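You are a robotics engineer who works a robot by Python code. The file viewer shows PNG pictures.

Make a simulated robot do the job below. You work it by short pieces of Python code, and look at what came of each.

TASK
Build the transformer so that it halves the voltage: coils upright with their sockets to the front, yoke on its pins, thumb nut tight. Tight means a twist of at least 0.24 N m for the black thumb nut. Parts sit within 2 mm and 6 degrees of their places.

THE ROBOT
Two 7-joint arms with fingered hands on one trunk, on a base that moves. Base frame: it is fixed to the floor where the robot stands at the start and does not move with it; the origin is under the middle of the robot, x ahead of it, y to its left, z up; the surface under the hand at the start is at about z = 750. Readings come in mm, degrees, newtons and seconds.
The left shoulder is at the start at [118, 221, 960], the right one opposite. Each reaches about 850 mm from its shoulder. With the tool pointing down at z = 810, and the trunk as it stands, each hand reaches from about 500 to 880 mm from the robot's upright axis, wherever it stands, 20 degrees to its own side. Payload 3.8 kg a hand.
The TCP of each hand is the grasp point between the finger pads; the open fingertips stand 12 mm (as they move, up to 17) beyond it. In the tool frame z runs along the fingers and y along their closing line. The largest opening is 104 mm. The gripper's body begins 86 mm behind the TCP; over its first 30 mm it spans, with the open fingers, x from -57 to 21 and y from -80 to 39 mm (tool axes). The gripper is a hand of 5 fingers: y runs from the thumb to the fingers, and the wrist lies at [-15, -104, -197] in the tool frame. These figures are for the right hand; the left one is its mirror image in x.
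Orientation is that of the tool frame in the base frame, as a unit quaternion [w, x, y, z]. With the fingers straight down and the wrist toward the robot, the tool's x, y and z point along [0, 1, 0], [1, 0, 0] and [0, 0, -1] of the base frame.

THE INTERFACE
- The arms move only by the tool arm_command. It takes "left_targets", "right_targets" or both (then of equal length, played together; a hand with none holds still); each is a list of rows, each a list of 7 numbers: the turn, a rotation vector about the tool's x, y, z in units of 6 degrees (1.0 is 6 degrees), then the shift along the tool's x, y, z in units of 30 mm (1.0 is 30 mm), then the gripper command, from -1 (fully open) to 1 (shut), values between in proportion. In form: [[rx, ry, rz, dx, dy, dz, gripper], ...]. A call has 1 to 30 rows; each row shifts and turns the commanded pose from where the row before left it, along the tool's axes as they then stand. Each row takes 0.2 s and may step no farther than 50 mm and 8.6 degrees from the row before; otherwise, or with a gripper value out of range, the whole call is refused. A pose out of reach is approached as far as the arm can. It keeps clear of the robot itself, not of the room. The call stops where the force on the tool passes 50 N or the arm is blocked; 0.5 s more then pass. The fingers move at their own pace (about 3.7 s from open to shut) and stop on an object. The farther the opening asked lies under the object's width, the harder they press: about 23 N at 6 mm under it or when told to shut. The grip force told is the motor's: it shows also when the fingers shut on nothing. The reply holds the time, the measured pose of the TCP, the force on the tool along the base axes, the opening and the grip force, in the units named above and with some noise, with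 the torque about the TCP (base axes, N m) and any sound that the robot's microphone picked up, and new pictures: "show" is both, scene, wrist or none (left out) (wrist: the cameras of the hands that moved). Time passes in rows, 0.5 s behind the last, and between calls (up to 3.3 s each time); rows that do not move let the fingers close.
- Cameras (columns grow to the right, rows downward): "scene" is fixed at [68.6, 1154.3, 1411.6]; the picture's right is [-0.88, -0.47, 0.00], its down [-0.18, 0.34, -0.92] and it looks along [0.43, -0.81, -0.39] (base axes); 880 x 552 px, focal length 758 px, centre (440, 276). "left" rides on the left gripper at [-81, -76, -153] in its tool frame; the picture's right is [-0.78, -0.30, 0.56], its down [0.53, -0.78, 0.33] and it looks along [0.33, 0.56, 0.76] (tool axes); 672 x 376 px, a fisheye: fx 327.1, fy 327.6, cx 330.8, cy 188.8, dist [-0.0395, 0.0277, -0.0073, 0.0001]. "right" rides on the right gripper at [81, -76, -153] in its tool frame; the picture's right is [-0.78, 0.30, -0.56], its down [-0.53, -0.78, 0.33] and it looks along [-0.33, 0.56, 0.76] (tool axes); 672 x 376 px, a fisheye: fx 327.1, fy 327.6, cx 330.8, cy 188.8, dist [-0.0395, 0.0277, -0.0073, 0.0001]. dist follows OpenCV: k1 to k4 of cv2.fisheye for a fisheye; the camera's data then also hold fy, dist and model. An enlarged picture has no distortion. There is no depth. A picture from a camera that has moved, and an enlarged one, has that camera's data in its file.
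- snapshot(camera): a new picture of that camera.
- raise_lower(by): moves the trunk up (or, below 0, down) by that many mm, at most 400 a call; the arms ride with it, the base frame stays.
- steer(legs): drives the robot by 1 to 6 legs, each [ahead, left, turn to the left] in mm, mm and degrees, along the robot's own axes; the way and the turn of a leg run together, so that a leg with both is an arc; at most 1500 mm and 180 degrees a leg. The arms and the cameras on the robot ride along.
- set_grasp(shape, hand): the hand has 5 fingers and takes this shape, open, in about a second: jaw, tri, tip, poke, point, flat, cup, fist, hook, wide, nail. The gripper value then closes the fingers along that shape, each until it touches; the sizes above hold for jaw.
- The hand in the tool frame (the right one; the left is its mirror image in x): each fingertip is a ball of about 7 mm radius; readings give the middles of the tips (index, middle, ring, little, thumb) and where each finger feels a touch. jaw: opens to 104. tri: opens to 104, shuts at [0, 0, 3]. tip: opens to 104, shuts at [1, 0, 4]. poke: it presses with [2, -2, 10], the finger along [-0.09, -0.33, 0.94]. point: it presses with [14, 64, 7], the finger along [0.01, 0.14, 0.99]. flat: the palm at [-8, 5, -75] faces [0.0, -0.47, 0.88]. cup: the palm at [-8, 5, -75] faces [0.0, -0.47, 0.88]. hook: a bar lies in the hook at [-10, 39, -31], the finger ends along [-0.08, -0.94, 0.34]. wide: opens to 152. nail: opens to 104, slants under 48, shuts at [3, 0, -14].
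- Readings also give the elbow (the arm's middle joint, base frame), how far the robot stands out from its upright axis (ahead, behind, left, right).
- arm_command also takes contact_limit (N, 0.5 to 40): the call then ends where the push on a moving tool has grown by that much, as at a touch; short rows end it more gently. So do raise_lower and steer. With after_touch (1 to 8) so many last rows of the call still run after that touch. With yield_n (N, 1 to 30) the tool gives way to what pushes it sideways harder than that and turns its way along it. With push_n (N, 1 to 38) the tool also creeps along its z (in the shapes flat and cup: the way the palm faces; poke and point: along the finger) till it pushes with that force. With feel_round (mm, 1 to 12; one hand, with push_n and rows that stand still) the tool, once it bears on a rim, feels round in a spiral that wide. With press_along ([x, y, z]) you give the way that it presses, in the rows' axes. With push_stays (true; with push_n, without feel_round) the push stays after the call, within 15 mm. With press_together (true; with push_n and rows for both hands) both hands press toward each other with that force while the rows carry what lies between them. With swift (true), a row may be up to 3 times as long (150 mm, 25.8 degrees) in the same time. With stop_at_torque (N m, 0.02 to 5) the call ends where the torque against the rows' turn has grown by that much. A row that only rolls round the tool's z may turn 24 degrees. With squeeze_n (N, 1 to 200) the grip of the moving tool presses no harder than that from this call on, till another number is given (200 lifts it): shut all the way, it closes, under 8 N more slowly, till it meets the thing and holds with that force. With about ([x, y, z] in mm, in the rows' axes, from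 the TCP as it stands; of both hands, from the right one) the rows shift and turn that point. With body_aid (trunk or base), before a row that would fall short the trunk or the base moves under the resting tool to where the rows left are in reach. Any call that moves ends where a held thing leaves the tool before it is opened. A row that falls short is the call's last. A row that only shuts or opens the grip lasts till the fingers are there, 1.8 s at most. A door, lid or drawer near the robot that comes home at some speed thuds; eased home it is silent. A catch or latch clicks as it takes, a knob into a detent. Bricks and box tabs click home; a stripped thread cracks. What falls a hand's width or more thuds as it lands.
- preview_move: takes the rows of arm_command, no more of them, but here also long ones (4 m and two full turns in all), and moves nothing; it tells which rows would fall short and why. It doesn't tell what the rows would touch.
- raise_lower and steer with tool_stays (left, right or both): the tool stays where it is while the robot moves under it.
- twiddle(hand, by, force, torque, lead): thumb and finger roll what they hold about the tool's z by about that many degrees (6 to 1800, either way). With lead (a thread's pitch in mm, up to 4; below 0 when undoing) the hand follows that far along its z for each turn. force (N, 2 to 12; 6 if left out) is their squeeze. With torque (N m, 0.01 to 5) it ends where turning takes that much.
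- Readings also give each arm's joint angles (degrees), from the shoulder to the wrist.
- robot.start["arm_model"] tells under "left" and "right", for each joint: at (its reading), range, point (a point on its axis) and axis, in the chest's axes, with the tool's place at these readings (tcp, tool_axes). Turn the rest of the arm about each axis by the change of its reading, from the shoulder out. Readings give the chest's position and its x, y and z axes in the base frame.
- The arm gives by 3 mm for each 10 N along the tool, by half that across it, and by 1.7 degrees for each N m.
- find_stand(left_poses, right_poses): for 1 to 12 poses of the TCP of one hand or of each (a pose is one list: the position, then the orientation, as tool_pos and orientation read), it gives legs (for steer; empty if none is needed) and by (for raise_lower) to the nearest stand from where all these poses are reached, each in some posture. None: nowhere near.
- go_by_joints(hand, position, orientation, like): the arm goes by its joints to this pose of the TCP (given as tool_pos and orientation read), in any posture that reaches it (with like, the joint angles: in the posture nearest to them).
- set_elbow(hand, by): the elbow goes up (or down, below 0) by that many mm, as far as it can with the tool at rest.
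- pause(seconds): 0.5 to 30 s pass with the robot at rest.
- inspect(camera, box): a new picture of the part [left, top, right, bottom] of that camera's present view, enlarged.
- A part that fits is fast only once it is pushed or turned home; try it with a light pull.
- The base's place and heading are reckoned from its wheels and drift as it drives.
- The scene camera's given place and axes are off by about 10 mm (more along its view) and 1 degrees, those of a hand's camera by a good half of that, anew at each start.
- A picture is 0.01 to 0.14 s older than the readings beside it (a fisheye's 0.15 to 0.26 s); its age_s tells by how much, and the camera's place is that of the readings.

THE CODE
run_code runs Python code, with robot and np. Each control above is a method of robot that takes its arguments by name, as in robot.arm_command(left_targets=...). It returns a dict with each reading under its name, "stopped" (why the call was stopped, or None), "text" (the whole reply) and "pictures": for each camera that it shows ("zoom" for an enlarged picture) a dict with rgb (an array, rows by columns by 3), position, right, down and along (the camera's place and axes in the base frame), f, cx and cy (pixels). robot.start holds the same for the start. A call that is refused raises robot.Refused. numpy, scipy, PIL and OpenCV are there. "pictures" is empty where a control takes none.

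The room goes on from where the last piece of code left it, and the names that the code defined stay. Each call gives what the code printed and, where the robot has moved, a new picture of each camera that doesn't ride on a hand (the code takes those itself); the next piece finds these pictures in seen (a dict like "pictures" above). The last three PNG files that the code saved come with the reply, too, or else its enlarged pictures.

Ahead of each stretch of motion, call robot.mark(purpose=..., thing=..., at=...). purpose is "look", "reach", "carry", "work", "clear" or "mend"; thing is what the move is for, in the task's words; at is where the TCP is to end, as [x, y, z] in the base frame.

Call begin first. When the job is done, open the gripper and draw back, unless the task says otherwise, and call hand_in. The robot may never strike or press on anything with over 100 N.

Request:
begin()

```text
The code runs in /workdir/runs/start0.
time: 0.0
left_tool_pos: [454.6, 149.7, 1060.6]
left_orientation: [-0.001, 0.707, 0.707, 0.0]
left_contact_force: [-0.1, 0.3, -0.8]
left_moment: [-0.01, -0.03, -0.02]
left_gripper_width: 103.6
left_finger_force: 0.2
left_shape: jaw
left_fingertips: [[-5.3, 57.3, 3.0], [11.1, 59.0, 3.7], [28.5, 59.5, 0.0], [42.9, 57.2, -19.1], [0.2, -58.1, 2.0]]
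left_joint angles: [133.9, 47.7, -55.3, 115.7, 90.3, -115.2, 64.9]
left_elbow: [312.0, 422.3, 1055.0]
right_tool_pos: [469.7, -161.7, 1053.6]
right_orientation: [0.0, 0.708, 0.706, 0.0]
right_contact_force: [-0.6, 0.1, -0.4]
right_moment: [0.02, 0.02, 0.0]
right_gripper_width: 103.6
right_finger_force: 0.1
right_shape: jaw
right_fingertips: [[6.5, 58.3, 2.8], [-11.0, 59.3, 3.5], [-28.1, 59.0, 0.2], [-42.3, 56.6, -19.1], [0.4, -59.4, 1.8]]
right_joint angles: [129.5, 48.7, -52.8, 115.1, -93.1, 115.2, -118.6]
right_elbow: [316.0, -423.9, 1040.8]
trunk travel left (down, up): [-68.0, 389.0]
robot x, y, heading: [-0.2, 0.1, 0.1]
stands out: [546.0, 316.0, 497.0, 502.0]
chest position: [80.7, -0.1, 974.3]
chest axes: [[0.9241, 0.0, -0.3821], [0.0, 1.0, 0.0], [0.3821, 0.0, 0.9241]]
at 0 s; pictures: scene
```

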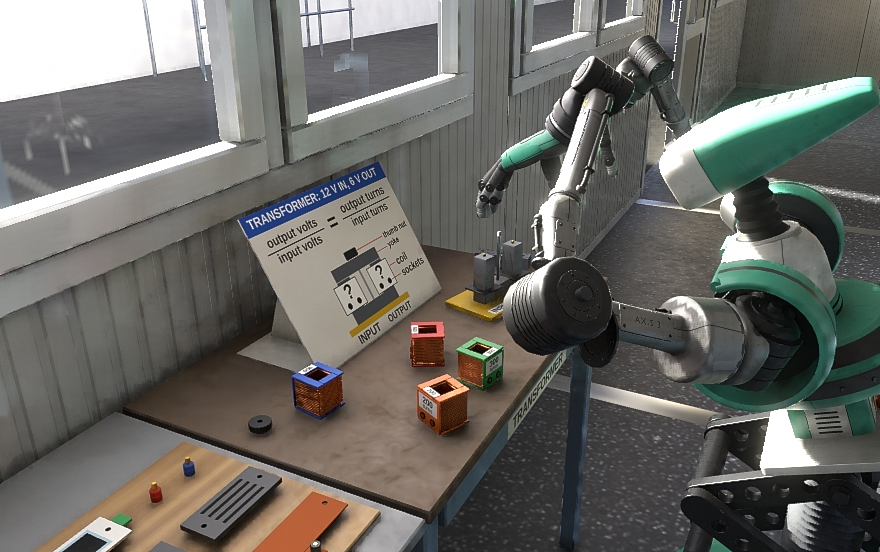

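```python
from PIL import Image
import json
def save(p,name):
    Image.fromarray(p['rgb']).save(name)
print(robot.start.keys())
r=robot.inspect(camera="scene", box=[230,150,450,380]); print(r['text']); save(r['pictures']['zoom'],'z1.png')
r=robot.inspect(camera="scene", box=[390,300,530,440]); save(r['pictures']['zoom'],'z2.png')
r=robot.inspect(camera="scene", box=[430,215,550,335]); save(r['pictures']['zoom'],'z3.png')
print({k:v for k,v in r['pictures']['zoom'].items() if k!='rgb'})
print(robot.start['arm_model'])
```

```text
dict_keys(['stopped', 'text', 'time', 'left_tool_pos', 'left_orientation', 'left_contact_force', 'left_moment', 'left_gripper_width', 'left_finger_force', 'left_shape', 'left_fingertips', 'left_joint angles', 'left_elbow', 'right_tool_pos', 'right_orientation', 'right_contact_force', 'right_moment', 'right_gripper_width', 'right_finger_force', 'right_shape', 'right_fingertips', 'right_joint angles', 'right_elbow', 'trunk travel left (down, up)', 'robot x, y, heading', 'stands out', 'chest position', 'chest axes', 'pictures', 'arm_model'])
2.40 times; it has an f, cx and cy of its own
{'position': array([  68.6, 1154.3, 1411.6]), 'right': array([-0.8835, -0.4685,  0.    ]), 'down': array([-0.1809,  0.3412, -0.9224]), 'along': array([ 0.4321, -0.8149, -0.3862]), 'f': 3488.2, 'cx': 210.0, 'cy': 280.6, 'age_s': 0.04}
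{'left': {'at': [133.9, 47.71, -55.32, 115.71, 90.29, -115.17, 64.89], 'range': [[-66.0, 170.0], [-23.0, 147.0], [-147.0, 147.0], [2.0, 144.0], [-164.0, 164.0], [-115.0, 115.0], [-172.0, 172.0]], 'point': [[39.6, 152.1, 0.1], [39.6, 221.1, 0.1], [82.0, 285.9, 41.0], [182.4, 420.7, 161.1], [177.9, 347.3, 241.6], [139.8, 164.6, 363.6], [187.1, 164.6, 335.6]], 'axis': [[0.0, -1.0, 0.0], [-0.6937, 0.0, 0.7203], [-0.4847, -0.7397, -0.4668], [0.8736, -0.3828, -0.3004], [0.1711, 0.8195, -0.5469], [-0.46, -0.4244, -0.7799], [-0.8613, 0.0, 0.5081]], 'slides': [False, False, False, False, False, False, False], 'tcp': [311.7, 149.6, 221.2], 'tool_axes': [[-0.0001, 1.0, -0.0001], [0.9241, 0.0001, 0.3821], [0.3821, 0.0, -0.9241]]}, 'right': {'at': [129.51, 48.74, -52.8, 115.1, -93.09, 115.16, -118.58], 'range': [[-66.0, 170.0], [-23.0, 147.0], [-147.0, 147.0], [2.0, 144.0], [-164.0, 164.0], [-115.0, 115.0], [-172.0, 172.0]], 'point': [[39.6, -152.1, 0.1], [39.6, -221.1, 0.1], [84.1, -287.0, 36.9], [190.4, -425.1, 147.8], [189.6, -355.2, 231.5], [157.1, -178.0, 362.9], [204.4, -178.0, 335.0]], 'axis': [[0.0, -1.0, 0.0], [0.6365, 0.0, -0.7713], [0.5086, -0.7517, 0.4197], [-0.8575, -0.3987, 0.3251], [-0.146, 0.7946, 0.5893], [-0.4464, 0.4787, -0.756], [0.8612, 0.0001, -0.5083]], 'slides': [False, False, False, False, False, False, False], 'tcp': [328.9, -163.0, 220.5], 'tool_axes': [[0.0001, 1.0, 0.0004], [0.9242, -0.0002, 0.3818], [0.3818, 0.0004, -0.9242]]}}
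at 0 s; pictures: z1.png, z2.png, z3.png
```

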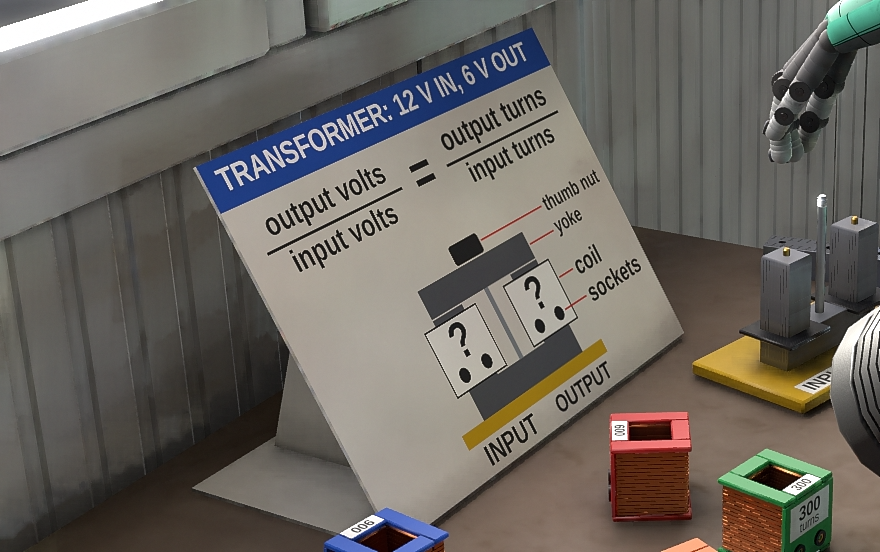

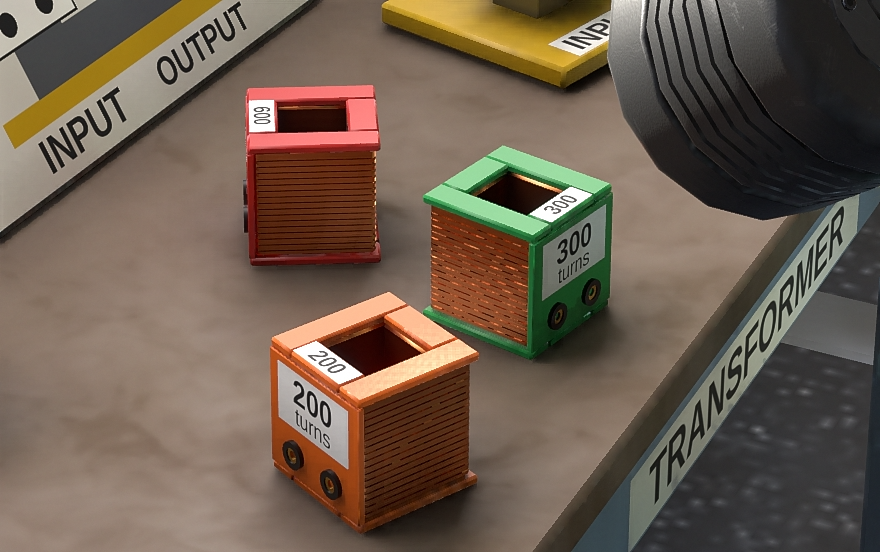

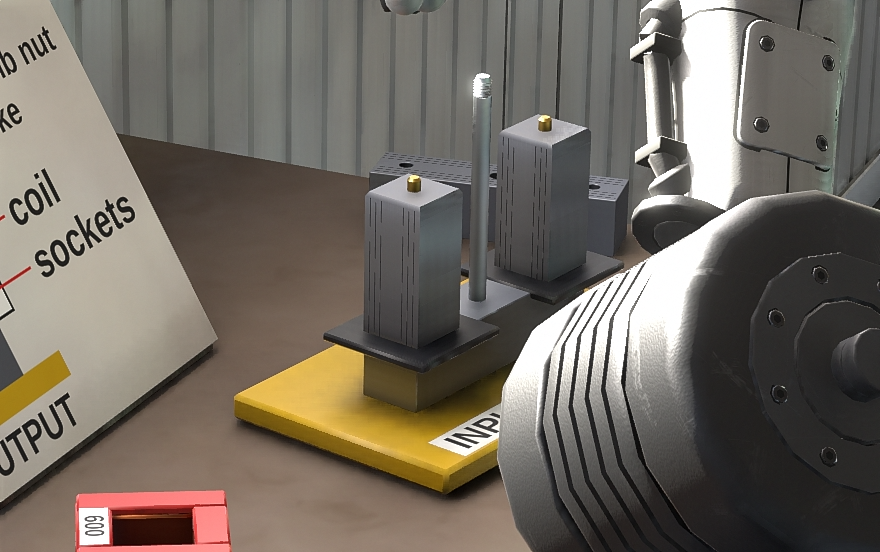

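```python
rl=robot.snapshot(camera="left"); rr=robot.snapshot(camera="right")
PL0=rl['pictures']['left']; PR0=rr['pictures']['right']
Image.fromarray(PL0['rgb']).resize((1344,752),Image.LANCZOS).save('l.png')
Image.fromarray(PR0['rgb']).resize((1344,752),Image.LANCZOS).save('r.png')
print({k:v for k,v in PL0.items() if k!='rgb'})
print({k:v for k,v in PR0.items() if k!='rgb'})
```

```text
{'position': array([ 377.1,   68.2, 1214.2]), 'right': array([-0.2956, -0.7771, -0.5557]), 'down': array([-0.7773,  0.5338, -0.333 ]), 'along': array([ 0.5554,  0.3335, -0.7618]), 'f': 327.1, 'cx': 330.8, 'cy': 188.8, 'fy': 327.6, 'dist': array([-0.0395,  0.0277, -0.0073,  0.0001]), 'model': 'fisheye', 'age_s': 0.228}
{'position': array([ 393.8,  -81.5, 1207.8]), 'right': array([ 0.2951, -0.7772,  0.5558]), 'down': array([-0.7774, -0.5335, -0.3332]), 'along': array([ 0.5555, -0.3338, -0.7616]), 'f': 327.1, 'cx': 330.8, 'cy': 188.8, 'fy': 327.6, 'dist': array([-0.0395,  0.0277, -0.0073,  0.0001]), 'model': 'fisheye', 'age_s': 0.219}
at 0 s; pictures: l.png, r.png
```

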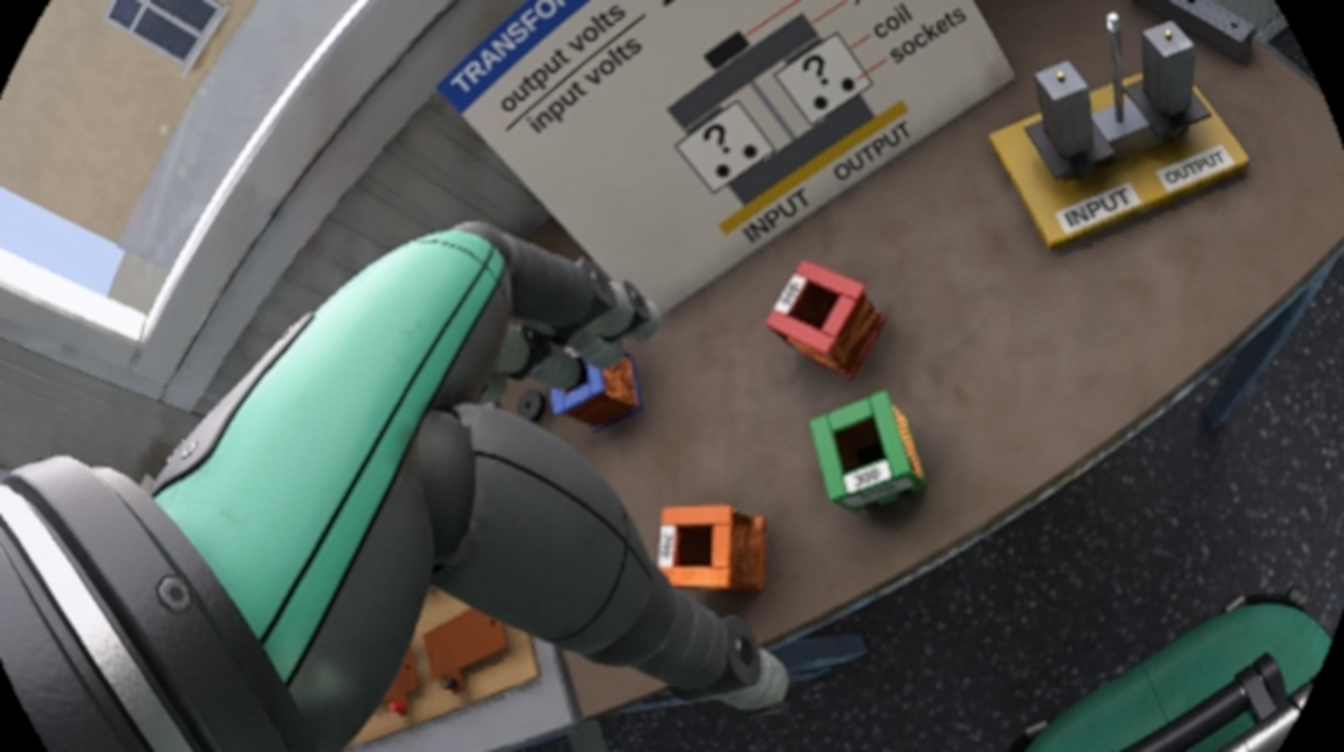

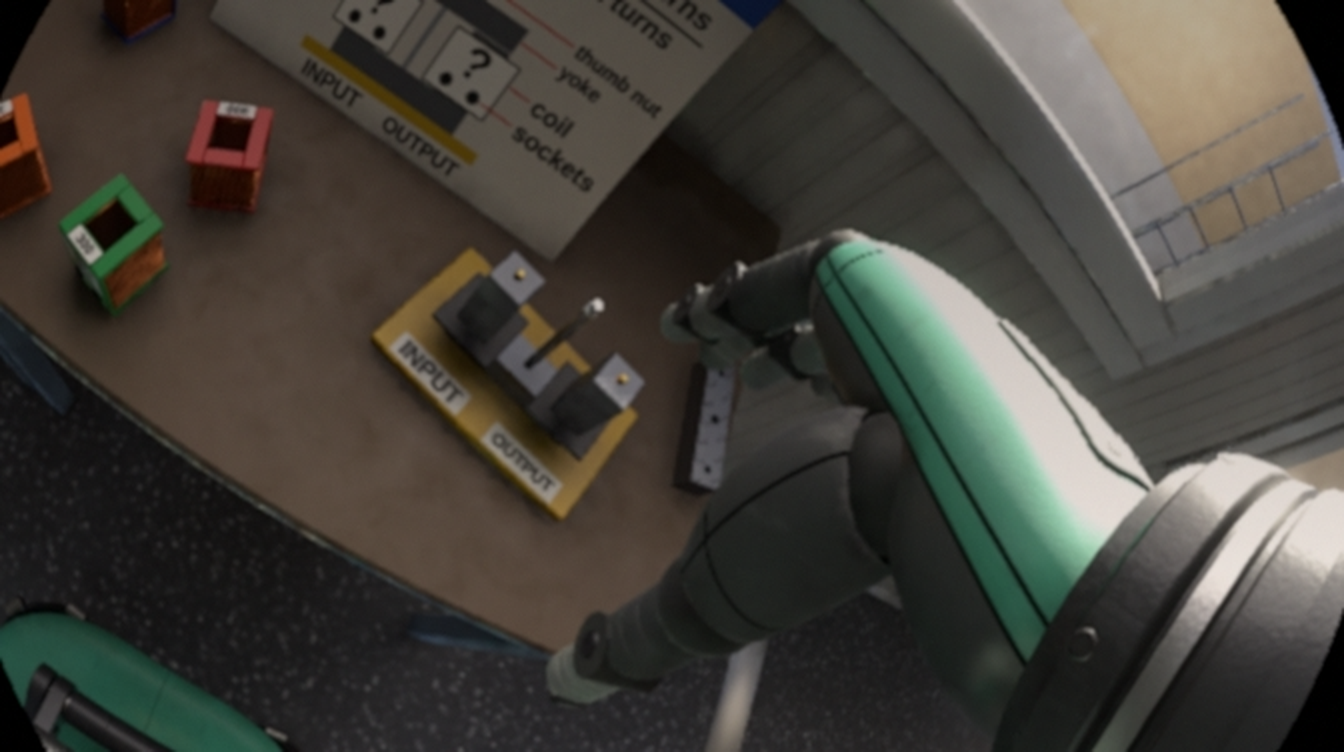

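```python
import pickle, cv2
PICS={}
def zoom(cam,box,name):
    r=robot.inspect(camera=cam, box=box)
    p=r['pictures']['zoom']; p['cam']=cam; PICS[name]=p; save(p,name+'.png')
    print(name, p['rgb'].shape, {k:(np.round(v,4).tolist() if isinstance(v,np.ndarray) else v) for k,v in p.items() if k!='rgb'})
    return p
zoom('right',[170,110,340,270],'R0core')
zoom('left',[480,0,640,135],'L0core')
zoom('left',[360,115,490,270],'L0coils')
```

```text
R0core (672, 672, 3) {'position': [393.8, -81.5, 1207.8], 'right': [0.2951, -0.7772, 0.5558], 'down': [-0.7774, -0.5335, -0.3332], 'along': [0.5555, -0.3338, -0.7616], 'f': 1151.7, 'cx': 638.9, 'cy': 330.9, 'age_s': 0.219, 'cam': 'right'}
L0core (672, 672, 3) {'position': [377.1, 68.2, 1214.2], 'right': [-0.2956, -0.7771, -0.5557], 'down': [-0.7773, 0.5338, -0.333], 'along': [0.5554, 0.3335, -0.7618], 'f': 342.1, 'cx': -61.7, 'cy': 733.4, 'age_s': 0.228, 'cam': 'left'}
L0coils (672, 672, 3) {'position': [377.1, 68.2, 1214.2], 'right': [-0.2956, -0.7771, -0.5557], 'down': [-0.7773, 0.5338, -0.333], 'along': [0.5554, 0.3335, -0.7618], 'f': 1264.0, 'cx': -67.1, 'cy': 318.9, 'age_s': 0.228, 'cam': 'left'}
at 0 s; pictures: R0core.png, L0core.png, L0coils.png
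```

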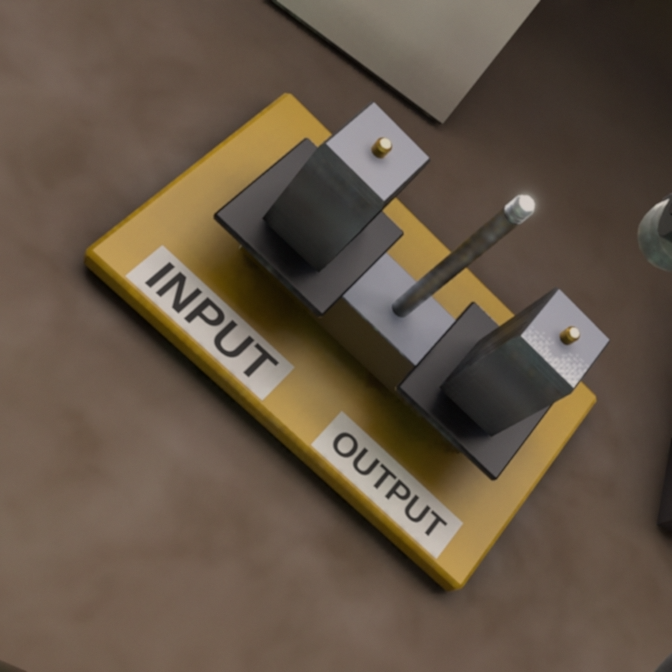

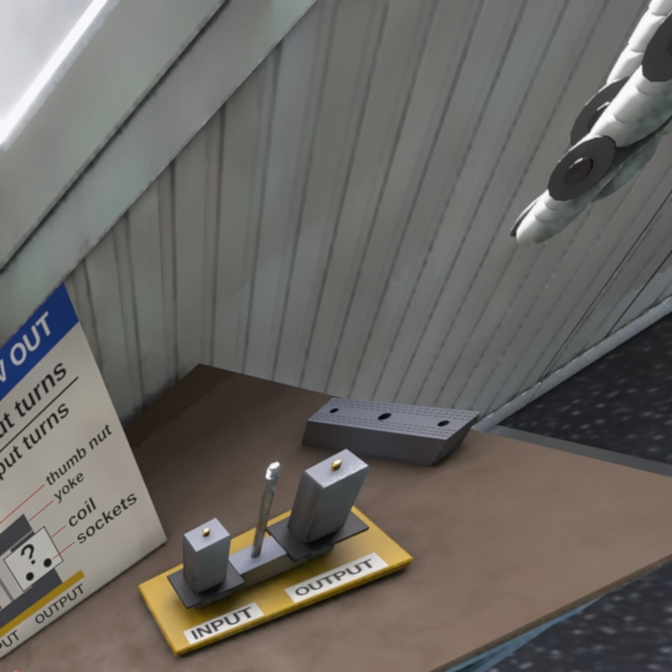

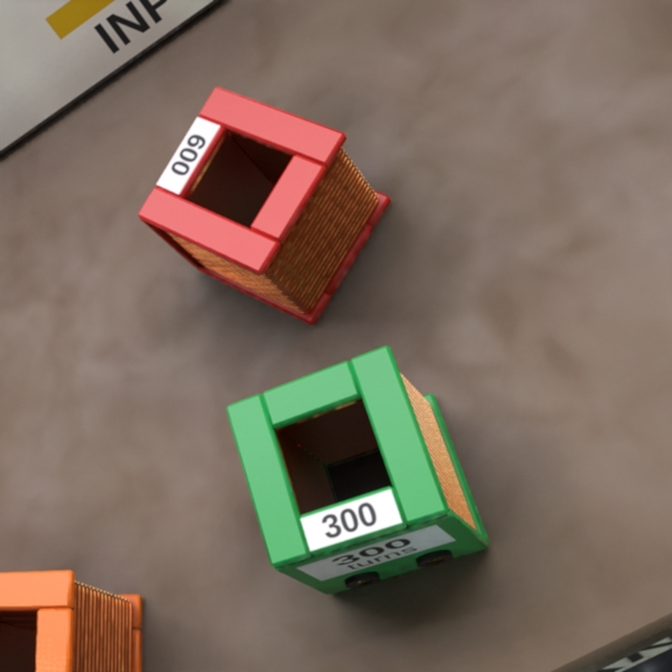

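```python
zoom('right',[15,35,160,165],'R0coils')
zoom('right',[300,160,400,260],'R0yoke')
zoom('scene',[230,350,370,445],'S0nut')
```

```text
R0coils (672, 672, 3) {'position': [393.8, -81.5, 1207.8], 'right': [0.2951, -0.7772, 0.5558], 'down': [-0.7774, -0.5335, -0.3332], 'along': [0.5555, -0.3338, -0.7616], 'f': 577.6, 'cx': 1008.6, 'cy': 604.6, 'age_s': 0.219, 'cam': 'right'}
R0yoke (672, 672, 3) {'position': [393.8, -81.5, 1207.8], 'right': [0.2951, -0.7772, 0.5558], 'down': [-0.7774, -0.5335, -0.3332], 'along': [0.5555, -0.3338, -0.7616], 'f': 2133.5, 'cx': 204.8, 'cy': 191.4, 'age_s': 0.219, 'cam': 'right'}
S0nut (552, 880, 3) {'position': [68.6, 1154.3, 1411.6], 'right': [-0.8835, -0.4685, 0.0], 'down': [-0.1809, 0.3412, -0.9224], 'along': [0.4321, -0.8149, -0.3862], 'f': 4406.1, 'cx': 1253.5, 'cy': -430.0, 'age_s': 0.04, 'cam': 'scene'}
at 0 s; pictures: R0coils.png, R0yoke.png, S0nut.png
```

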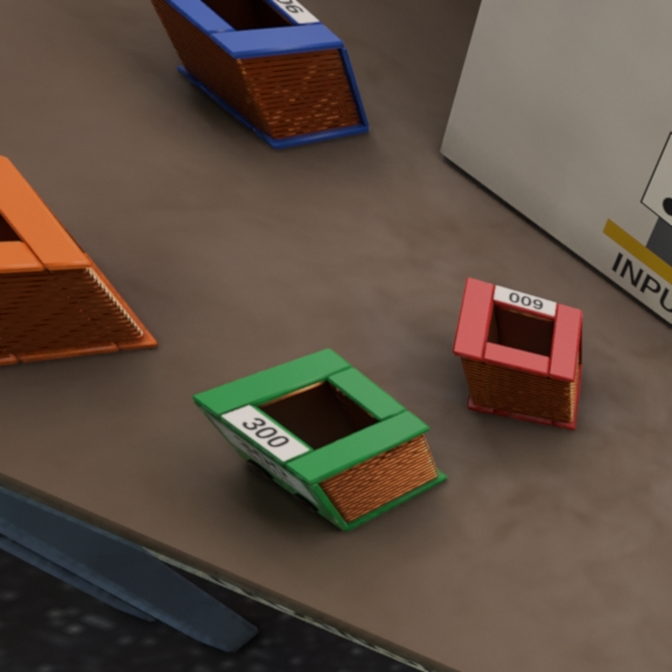

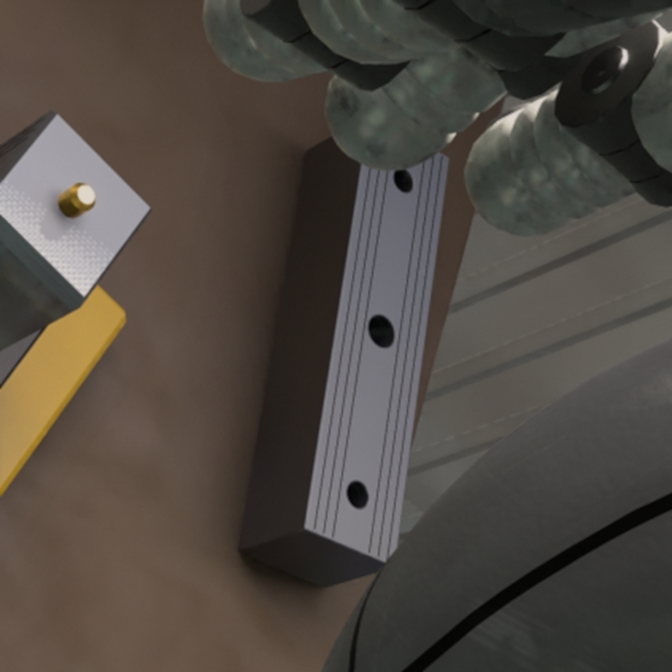

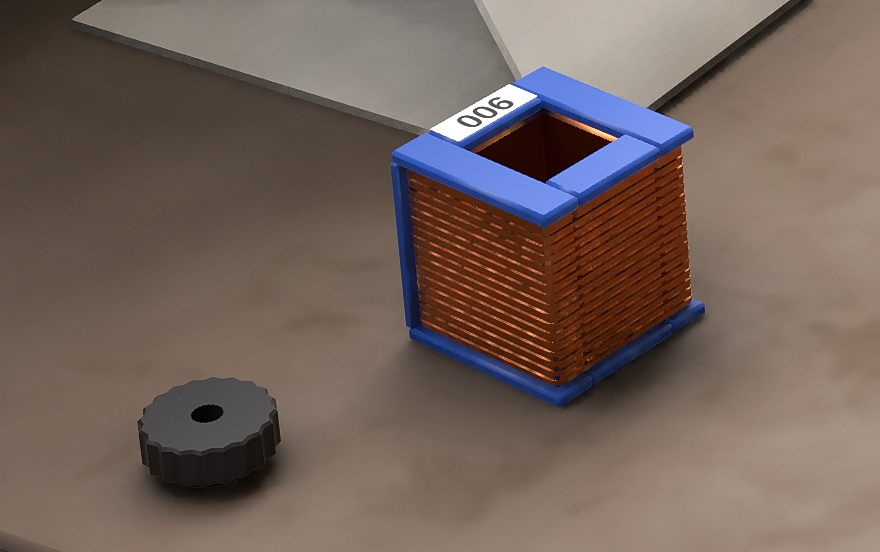

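```python
zoom('scene',[420,225,560,325],'S0core')
zoom('scene',[385,310,525,400],'S0coils')
zoom('scene',[390,365,510,445],'S0orange')
```

```text
S0core (552, 880, 3) {'position': [68.6, 1154.3, 1411.6], 'right': [-0.8835, -0.4685, 0.0], 'down': [-0.1809, 0.3412, -0.9224], 'along': [0.4321, -0.8149, -0.3862], 'f': 4185.8, 'cx': 164.0, 'cy': 281.5, 'age_s': 0.04, 'cam': 'scene'}
S0coils (552, 880, 3) {'position': [68.6, 1154.3, 1411.6], 'right': [-0.8835, -0.4685, 0.0], 'down': [-0.1809, 0.3412, -0.9224], 'along': [0.4321, -0.8149, -0.3862], 'f': 4650.9, 'cx': 348.0, 'cy': -208.5, 'age_s': 0.04, 'cam': 'scene'}
S0orange (552, 880, 3) {'position': [68.6, 1154.3, 1411.6], 'right': [-0.8835, -0.4685, 0.0], 'down': [-0.1809, 0.3412, -0.9224], 'along': [0.4321, -0.8149, -0.3862], 'f': 5232.3, 'cx': 371.0, 'cy': -614.1, 'age_s': 0.04, 'cam': 'scene'}
at 0 s; pictures: S0core.png, S0coils.png, S0orange.png
```

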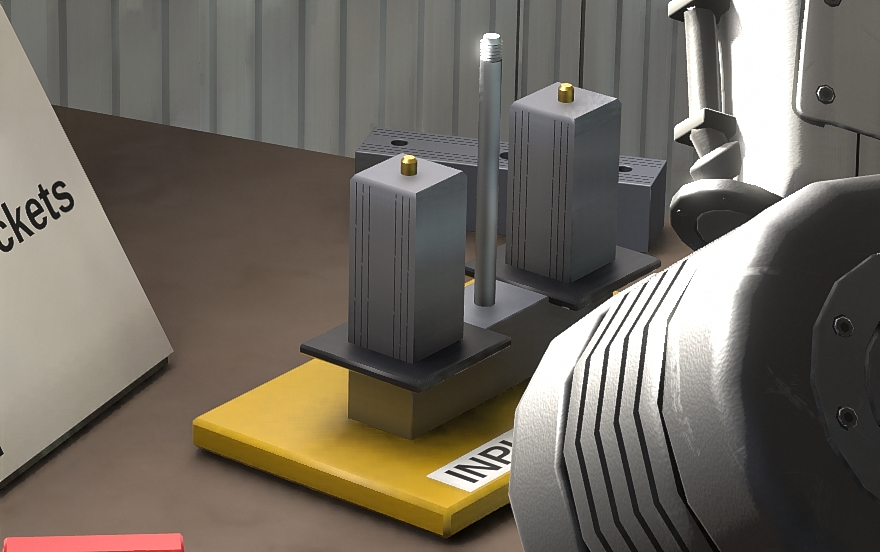

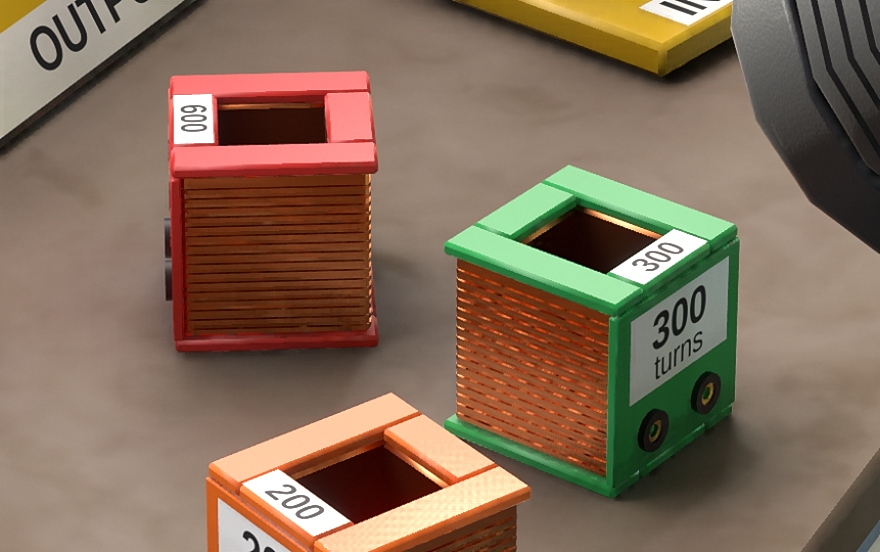

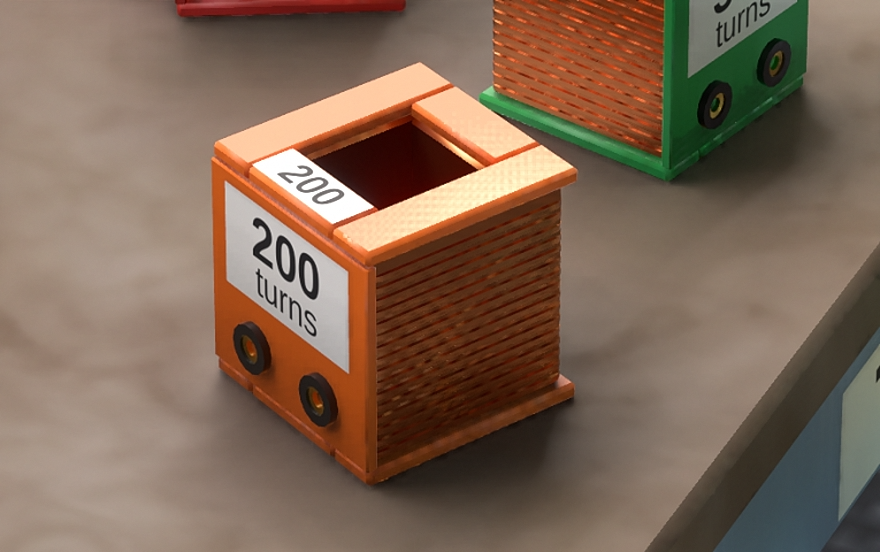

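```python
zoom('left',[510,5,600,75],'L0core2')
zoom('left',[245,170,325,225],'L0nut')
zoom('left',[320,240,395,305],'L0orange')
```

```text
L0core2 (672, 672, 3) {'position': [377.1, 68.2, 1214.2], 'right': [-0.2956, -0.7771, -0.5557], 'down': [-0.7773, 0.5338, -0.333], 'along': [0.5554, 0.3335, -0.7618], 'f': 986.9, 'cx': -642.6, 'cy': 987.5, 'age_s': 0.228, 'cam': 'left'}
L0nut (672, 672, 3) {'position': [377.1, 68.2, 1214.2], 'right': [-0.2956, -0.7771, -0.5557], 'down': [-0.7773, 0.5338, -0.333], 'along': [0.5554, 0.3335, -0.7618], 'f': 2506.8, 'cx': 697.0, 'cy': 267.0, 'age_s': 0.228, 'cam': 'left'}
L0orange (672, 672, 3) {'position': [377.1, 68.2, 1214.2], 'right': [-0.2956, -0.7771, -0.5557], 'down': [-0.7773, 0.5338, -0.333], 'along': [0.5554, 0.3335, -0.7618], 'f': 2506.8, 'cx': 117.4, 'cy': -335.6, 'age_s': 0.228, 'cam': 'left'}
at 0 s; pictures: L0core2.png, L0nut.png, L0orange.png
```

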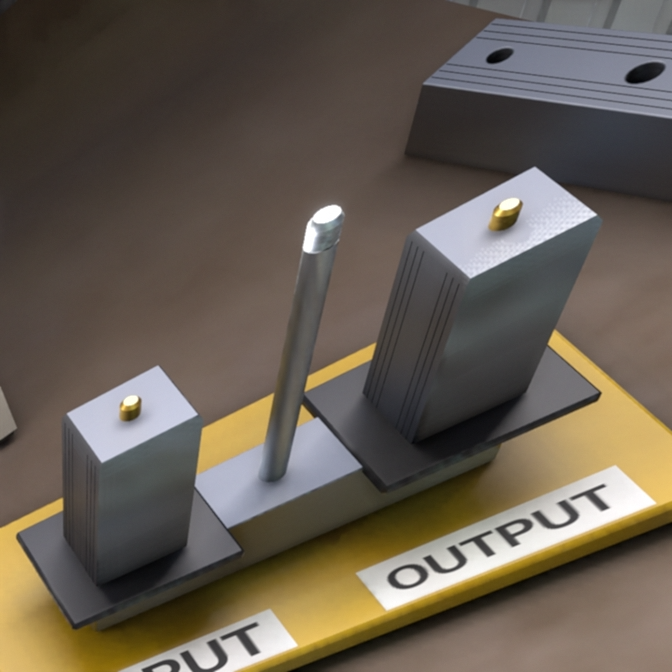

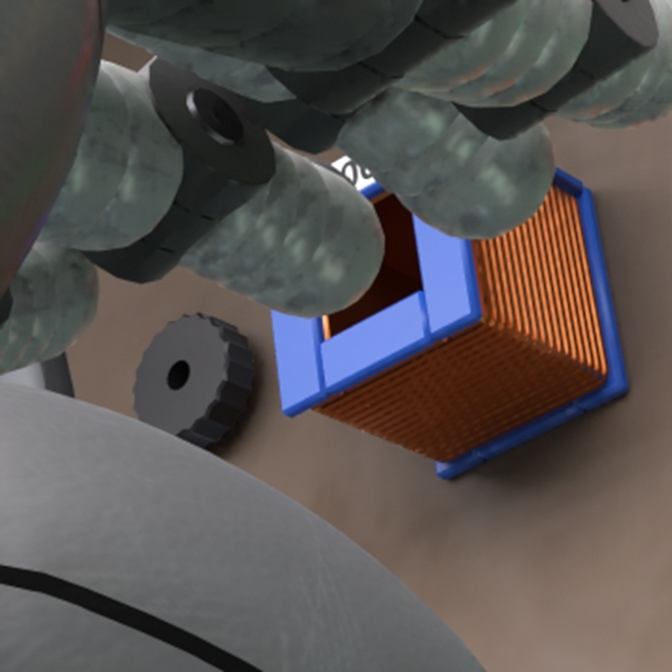

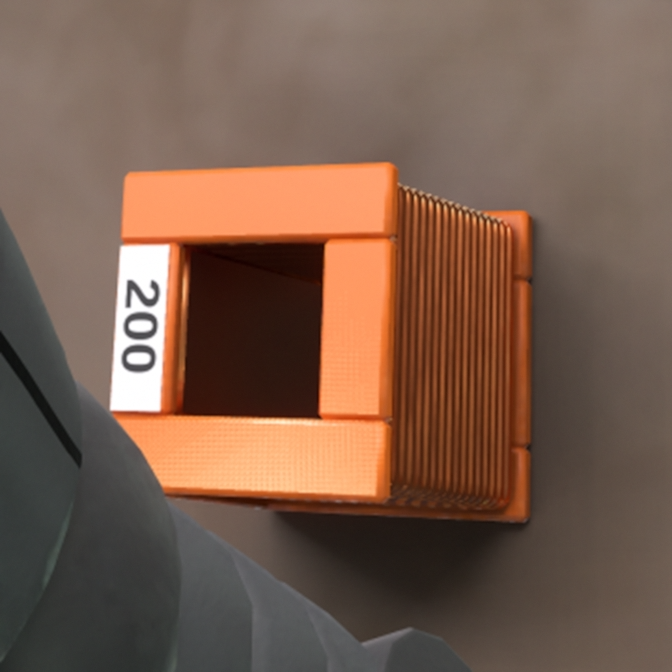

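```python
from scipy.spatial.transform import Rotation as Rot
from scipy.optimize import least_squares
np.set_printoptions(precision=2,suppress=True,linewidth=160)
def camRT(p,off=None):
    R=np.array([p['right'],p['down'],p['along']]).T
    U,_,Vt=np.linalg.svd(R); R=U@Vt
    t=np.array(p['position'],float)
    if off is not None:
        t=t+R@off[:3]; R=R@Rot.from_rotvec(np.radians(off[3:])).as_matrix()
    return R,t
def proj(p,X,off=None):
    R,t=camRT(p,off); c=(np.atleast_2d(X)-t)@R
    if p.get('model')=='fisheye':
        r=np.hypot(c[:,0],c[:,1]); th=np.arctan2(r,c[:,2]); k=p['dist']
        td=th*(1+k[0]*th**2+k[1]*th**4+k[2]*th**6+k[3]*th**8)
        return np.c_[p['f']*td*c[:,0]/r+p['cx'],p['fy']*td*c[:,1]/r+p['cy']]
    return np.c_[p['f']*c[:,0]/c[:,2]+p['cx'],p['f']*c[:,1]/c[:,2]+p['cy']]
def ray(p,uv,off=None):
    R,t=camRT(p,off); d=R@np.array([(uv[0]-p['cx'])/p['f'],(uv[1]-p['cy'])/p['f'],1]); return t,d/np.linalg.norm(d)
def onz(p,uv,z,off=None):
    t,d=ray(p,uv,off); return t+d*(z-t[2])/d[2]
def Rz(a): return Rot.from_euler('z',a,degrees=True).as_matrix()
P0=dict(zt=750,cx=600,cy=-100,cyaw=0,d=40,leg=13,zleg=90,zpin=96,zrod=130,sh=24,zsh=32,bx=45,by=80,bx0=0,zb=8,
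        rx=620,ry=130,ryaw=-120,gx=520,gy=130,gyaw=0,ox=520,oy=260,oyaw=-60,ca=26,cb=26,ch=55,
        yx=620,yy=-250,yyaw=-45,yh=26,nx=700,ny=450,nh=15,bux=680,buy=330,buyaw=180)
SG={'BL':(1,1),'BR':(1,-1),'FR':(-1,-1),'FL':(-1,1)}
def pt(P,n):
    s=n.split('.'); z=P['zt']
    def core(v): return np.array([P['cx'],P['cy'],z])+Rz(P['cyaw'])@np.array(v,float)
    if s[0]=='pin': return core([0,P['d']*(1 if s[1]=='i' else -1),P['zpin']])
    if s[0]=='rod': return core([0,0,P['zrod']])
    if s[0]=='leg': a,b=SG[s[2]]; return core([a*P['leg'],P['d']*(1 if s[1]=='i' else -1)+b*P['leg'],P['zleg']])
    if s[0]=='sh': a,b=SG[s[2]]; return core([a*P['sh'],P['d']*(1 if s[1]=='i' else -1)+b*P['sh'],P['zsh']])
    if s[0]=='base': a,b=SG[s[2]]; return core([P['bx0']+a*P['bx'],b*P['by'],P['zb'] if s[1]=='t' else 0])
    if s[0] in('r','g','o','bu'):
        a,b=SG[s[2]]; k=s[0]
        return np.array([P[k+'x'],P[k+'y'],z])+Rz(P[k+'yaw'])@np.array([a*P['ca'],b*P['cb'],P['ch'] if s[1]=='t' else 0])
    if s[0]=='yh': return np.array([P['yx'],P['yy'],z])+Rz(P['yyaw'])@np.array([0,P['d']*int(s[1]),P['yh']])
    if s[0]=='nut': return np.array([P['nx'],P['ny'],z+P['nh']])
OBS={'R0core':{'pin.i':(383.5,145.5),'pin.o':(572.5,333),'rod':(526,204),'leg.i.BL':(374,102),'leg.i.BR':(430,158),'leg.i.FR':(384,202),'leg.i.FL':(327,145),
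 'leg.o.BL':(559,288),'leg.o.BR':(608,341),'leg.o.FR':(573,387),'leg.o.FL':(521,335),'base.t.BL':(287,93),'base.t.FL':(86,252),'base.t.FR':(458,585),'base.t.BR':(596,398),
 'sh.i.FL':(216,215),'sh.i.FR':(322,312),'sh.i.BR':(403,231),'sh.i.BL':(307,139),'sh.o.FL':(399,386),'sh.o.FR':(496,476),'sh.o.BL':(474,303)},
'L0core2':{'pin.i':(132,400.5),'pin.o':(510,205),'rod':(328,214),'leg.i.BL':(66,416),'leg.i.BR':(158,366),'leg.i.FR':(200,415),'leg.i.FL':(102,462),
 'leg.o.BL':(415,230),'leg.o.BR':(535,167),'leg.o.FR':(600,217),'leg.o.FL':(469,278),'sh.i.BL':(17,535),'sh.i.FL':(76,623),'sh.i.FR':(242,550),'sh.o.BL':(305,393),'sh.o.FL':(385,486),'sh.o.FR':(600,393),'yh.1':(500,56),'yh.0':(645,72.5)},
'L0core':{'yh.1':(334.5,411),'yh.0':(384,416),'yh.-1':(443,423.5)},
'R0yoke':{'yh.1':(403,180.5),'yh.0':(381,331),'yh.-1':(357.5,494),'pin.o':(85,195)},
'S0core':{'pin.i':(409,157.5),'pin.o':(566,85.5),'rod':(491,36),'leg.i.BL':(352,176),'leg.i.FL':(417,194),'leg.i.FR':(465,171),'leg.i.BR':(400,154),
 'leg.o.BL':(513,102),'leg.o.FL':(574,118),'leg.o.FR':(620,98),'leg.o.BR':(558,82),'sh.i.BL':(301,345),'sh.i.FL':(417,382),'sh.i.FR':(511,337),
 'base.t.BL':(194,420),'base.t.FL':(446,511),'base.b.BL':(194,445),'base.b.FL':(446,538),'yh.1':(399,143),'yh.-1':(626,169)},
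'L0coils':{'g.t.FL':(273,565),'g.t.FR':(447,513),'g.t.BR':(389,346),'g.t.BL':(227,407),'r.t.FR':(139,215),'r.t.FL':(217,87),'r.t.BL':(346,134),'r.t.BR':(262,272),'r.b.BL':(391,200),'r.b.BR':(314,324),'g.b.FR':(490,547)},
'R0coils':{'g.t.FL':(194,398),'g.t.BL':(332,349),'g.t.BR':(429,426),'g.t.FR':(308,483),'r.t.FR':(469,278),'r.t.FL':(583,310),'r.t.BL':(574,378),'r.t.BR':(454,351),'r.b.BL':(576,428),'r.b.BR':(469,409),'g.b.BR':(447,479),'g.b.FR':(345,530)},
'S0coils':{'r.t.FR':(171,166),'r.t.FL':(170,76),'r.t.BL':(369,71),'r.t.BR':(377,162),'r.b.FR':(176,352),'r.b.BR':(379,346),'g.t.BL':(445,243),'g.t.BR':(570,165),'g.t.FR':(738,226),'g.t.FL':(617,308),'g.b.FL':(614,499),'g.b.BL':(444,430)},
'S0orange':{'o.t.FL':(214,143),'o.t.BL':(421,62),'o.t.BR':(578,168),'o.t.FR':(369,255),'o.b.FR':(371,485),'o.b.BR':(575,397)},
'L0orange':{'o.t.FL':(124,171),'o.t.BL':(394,162),'o.t.BR':(386,499),'o.b.BL':(533,211),'o.b.BR':(530,522)},
'S0nut':{'nut':(207,413),'bu.t.FR':(391,153),'bu.t.FL':(543,66),'bu.t.BL':(694,128),'bu.t.BR':(544,217),'bu.b.BR':(561,408),'bu.b.BL':(706,313)},
'L0nut':{'nut':(178.5,375),'bu.t.BR':(284,414),'bu.t.BL':(477,318),'bu.b.BL':(630,392),'bu.b.BR':(442,480)},
}
def BA(P0,OBS,fix=(),verbose=True):
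    keys=[k for k in P0 if k not in fix]
    def unpack(x):
        P=dict(P0); P.update(zip(keys,x[:len(keys)])); o=x[len(keys):].reshape(3,6)
        return P,dict(scene=o[0],left=o[1],right=o[2])
    def res(x,rep=False):
        P,O=unpack(x); out=[]
        for pn,ob in OBS.items():
            p=PICS[pn]; X=np.array([pt(P,n) for n in ob]); uv=np.array(list(ob.values()))
            R,t=camRT(p,O[p['cam']])
            d=np.c_[(uv[:,0]-p['cx'])/p['f'],(uv[:,1]-p['cy'])/p['f'],np.ones(len(uv))]; d/=np.linalg.norm(d,axis=1)[:,None]
            e=np.cross((X-t)@R,d)
            if rep: print(pn,{n:round(float(v),1) for n,v in zip(ob,np.linalg.norm(e,axis=1))})
            out+=list((e/0.5).ravel())
        out+=list(O['scene']/np.array([8,8,14,.7,.7,.7]))+list(O['left']/np.array([4,4,4,.4,.4,.4]))+list(O['right']/np.array([4,4,4,.4,.4,.4]))
        out.append((P['zt']-750)/10)
        return np.array(out)
    s=least_squares(res,np.r_[[P0[k] for k in keys],np.zeros(18)],loss='soft_l1',f_scale=2)
    if verbose: res(s.x,True)
    return unpack(s.x)
P,OFF=BA(P0,OBS)
print({k:round(float(v),1) for k,v in P.items()}); print(OFF)
```

```text
R0core {'pin.i': 0.7, 'pin.o': 0.3, 'rod': 0.0, 'leg.i.BL': 0.2, 'leg.i.BR': 0.4, 'leg.i.FR': 0.1, 'leg.i.FL': 0.7, 'leg.o.BL': 0.4, 'leg.o.BR': 0.6, 'leg.o.FR': 0.5, 'leg.o.FL': 0.6, 'base.t.BL': 0.4, 'base.t.FL': 1.4, 'base.t.FR': 0.8, 'base.t.BR': 0.4, 'sh.i.FL': 0.7, 'sh.i.FR': 0.2, 'sh.i.BR': 0.4, 'sh.i.BL': 0.4, 'sh.o.FL': 0.4, 'sh.o.FR': 0.3, 'sh.o.BL': 0.4}
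L0core2 {'pin.i': 0.3, 'pin.o': 0.2, 'rod': 0.3, 'leg.i.BL': 0.6, 'leg.i.BR': 0.3, 'leg.i.FR': 0.2, 'leg.i.FL': 0.5, 'leg.o.BL': 0.2, 'leg.o.BR': 0.0, 'leg.o.FR': 0.6, 'leg.o.FL': 0.6, 'sh.i.BL': 0.9, 'sh.i.FL': 0.2, 'sh.i.FR': 0.1, 'sh.o.BL': 0.5, 'sh.o.FL': 0.6, 'sh.o.FR': 0.3, 'yh.1': 0.2, 'yh.0': 0.2}
L0core {'yh.1': 0.4, 'yh.0': 0.8, 'yh.-1': 0.3}
R0yoke {'yh.1': 0.1, 'yh.0': 0.0, 'yh.-1': 0.1, 'pin.o': 0.4}
S0core {'pin.i': 0.3, 'pin.o': 0.3, 'rod': 0.3, 'leg.i.BL': 0.5, 'leg.i.FL': 0.6, 'leg.i.FR': 0.6, 'leg.i.BR': 0.6, 'leg.o.BL': 0.3, 'leg.o.FL': 0.4, 'leg.o.FR': 0.4, 'leg.o.BR': 0.4, 'sh.i.BL': 0.1, 'sh.i.FL': 1.1, 'sh.i.FR': 0.6, 'base.t.BL': 0.2, 'base.t.FL': 0.8, 'base.b.BL': 0.8, 'base.b.FL': 0.8, 'yh.1': 0.3, 'yh.-1': 0.7}
L0coils {'g.t.FL': 0.5, 'g.t.FR': 0.4, 'g.t.BR': 0.1, 'g.t.BL': 0.2, 'r.t.FR': 0.4, 'r.t.FL': 0.5, 'r.t.BL': 0.4, 'r.t.BR': 0.5, 'r.b.BL': 0.5, 'r.b.BR': 0.3, 'g.b.FR': 0.3}
R0coils {'g.t.FL': 1.1, 'g.t.BL': 0.6, 'g.t.BR': 0.7, 'g.t.FR': 0.8, 'r.t.FR': 0.5, 'r.t.FL': 0.6, 'r.t.BL': 1.0, 'r.t.BR': 0.4, 'r.b.BL': 1.2, 'r.b.BR': 0.1, 'g.b.BR': 0.6, 'g.b.FR': 0.5}
S0coils {'r.t.FR': 0.6, 'r.t.FL': 0.1, 'r.t.BL': 0.5, 'r.t.BR': 0.1, 'r.b.FR': 0.6, 'r.b.BR': 0.6, 'g.t.BL': 0.1, 'g.t.BR': 0.1, 'g.t.FR': 0.5, 'g.t.FL': 0.0, 'g.b.FL': 0.3, 'g.b.BL': 0.3}
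S0orange {'o.t.FL': 0.0, 'o.t.BL': 0.0, 'o.t.BR': 0.2, 'o.t.FR': 0.3, 'o.b.FR': 0.3, 'o.b.BR': 0.8}
L0orange {'o.t.FL': 0.7, 'o.t.BL': 0.2, 'o.t.BR': 0.4, 'o.b.BL': 0.5, 'o.b.BR': 0.6}
S0nut {'nut': 0.1, 'bu.t.FR': 0.2, 'bu.t.FL': 0.1, 'bu.t.BL': 0.1, 'bu.t.BR': 0.5, 'bu.b.BR': 0.5, 'bu.b.BL': 0.2}
L0nut {'nut': 0.1, 'bu.t.BR': 0.2, 'bu.t.BL': 0.4, 'bu.b.BL': 0.2, 'bu.b.BR': 0.7}
{'zt': 756.9, 'cx': 630.1, 'cy': -168.7, 'cyaw': -13.1, 'd': 47.7, 'leg': 13.9, 'zleg': 107.1, 'zpin': 112.9, 'zrod': 145.8, 'sh': 26.8, 'zsh': 41.8, 'bx': 58.0, 'by': 98.0, 'bx0': -0.4, 'zb': 10.8, 'rx': 637.6, 'ry': 116.8, 'ryaw': -149.7, 'gx': 528.5, 'gy': 136.8, 'gyaw': -11.1, 'ox': 525.4, 'oy': 272.1, 'oyaw': -115.6, 'ca': 28.3, 'cb': 28.2, 'ch': 57.8, 'yx': 695.0, 'yy': -343.2, 'yyaw': -80.9, 'yh': 26.0, 'nx': 759.0, 'ny': 419.0, 'nh': 14.3, 'bux': 716.7, 'buy': 326.4, 'buyaw': 171.1}
{'scene': array([  6.22, -13.14,  12.8 ,  -0.65,  -0.03,   0.41]), 'left': array([-3.98,  3.81,  7.22, -0.54,  0.1 ,  0.22]), 'right': array([ 3.25,  3.03,  0.66, -0.64,  0.47, -0.33])}
at 0 s; pictures: none, as the robot has not moved
```

```python
S0=robot.start['pictures']['scene']; S0['cam']='scene'; PICS['S0']=S0
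zt=P['zt']
bl=onz(PICS['R0coils'],(441,153),zt+2,OFF['right']); br=onz(PICS['R0core'],(442,123),zt+2,OFF['right'])
print('sign bottom',bl,br, onz(PICS['S0core'],(172,353),zt+2,OFF['scene']))
e=(bl-br)/np.linalg.norm(bl-br)
for uv,b in(((237,218),bl),((379,161),br)):
    t,d=ray(S0,uv,OFF['scene']); s=((b-t)@e)/(d@e); print('sign top',t+s*d)
for uv in [(123,408),(430,514),(540,362),(421,246)]: print('table',onz(S0,uv,zt,OFF['scene']))
for uv in [(199,364),(672,473),(672,563)]: print('table',onz(PICS['L0core'],uv,zt,OFF['left']))
# coil hole
print([onz(PICS['L0coils'],uv,zt+P['ch'],OFF['left']) for uv in [(274,428),(360,396),(391,487),(300,517)]])
hs=np.array([onz(PICS['L0orange'],uv,zt+P['ch'],OFF['left']) for uv in [(176,243),(326,240),(319,419),(167,415)]])
print(np.linalg.norm(hs-np.roll(hs,1,0),axis=1))
AM=robot.start['arm_model']
def fk(h,q,chest=None,allp=False):
    m=AM[h]; R=np.eye(3); t=np.zeros(3); pts=[]
    for i in range(7):
        a=np.array(m['axis'][i]); a=a/np.linalg.norm(a); p=np.array(m['point'][i])
        pts.append(R@p+t)
        Ri=Rot.from_rotvec(a*np.radians(q[i]-m['at'][i])).as_matrix()
        t=t+R@(p-Ri@p); R=R@Ri
    tp=R@np.array(m['tcp'])+t; TR=R@np.array(m['tool_axes']).T
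    cp,cR=chest
    if allp: return cR@tp+cp,cR@TR,np.array(pts)@cR.T+cp
    return cR@tp+cp,cR@TR
def chest_of(r): return np.array(r['chest position']),np.array(r['chest axes']).T
CH=chest_of(robot.start)
print(fk('left',robot.start['left_joint angles'],CH,True))
zoom('scene',[238,408,282,440],'S0nut2')
zoom('scene',[480,225,520,265],'S0rod')
```

```text
sign bottom [760.49 264.48 758.86] [ 752.54 -152.12  758.86] [ 752.28 -152.6   758.86]
sign top [ 906.63  261.69 1020.39]
sign top [ 896.98 -154.87 1017.49]
table [990.41 473.94 756.86]
table [443.99 466.03 756.86]
table [458.23  38.64 756.86]
table [ 915.84 -357.5   756.86]
table [1006.48 -371.87  756.86]
table [ 511.64 -382.7   756.86]
table [ 453.55 -325.58  756.86]
[array([546.48, 148.54, 814.62]), array([541.16, 119.43, 814.62]), array([510.37, 125.41, 814.62]), array([515.92, 154.72, 814.62])]
[30.55 31.69 30.6  31.43]
(array([ 453.18,  149.53, 1059.69]), array([[-0.,  1., -0.],
       [ 1.,  0., -0.],
       [-0., -0., -1.]]), array([[ 117.33,  152.  ,  959.26],
       [ 117.33,  221.  ,  959.26],
       [ 172.15,  285.79,  980.86],
       [ 310.84,  420.57, 1053.5 ],
       [ 337.41,  347.18, 1129.63],
       [ 348.77,  164.52, 1256.98],
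       [ 381.77,  164.52, 1213.03]]))
S0nut2 (552, 880, 3) {'position': [68.6, 1154.3, 1411.6], 'right': [-0.8835, -0.4685, 0.0], 'down': [-0.1809, 0.3412, -0.9224], 'along': [0.4321, -0.8149, -0.3862], 'f': 12132.9, 'cx': 3320.0, 'cy': -2092.0, 'age_s': 0.04, 'cam': 'scene'}
S0rod (552, 880, 3) {'position': [68.6, 1154.3, 1411.6], 'right': [-0.8835, -0.4685, 0.0], 'down': [-0.1809, 0.3412, -0.9224], 'along': [0.4321, -0.8149, -0.3862], 'f': 10464.6, 'cx': -388.0, 'cy': 703.8, 'age_s': 0.04, 'cam': 'scene'}
at 0 s; pictures: S0nut2.png, S0rod.png
```

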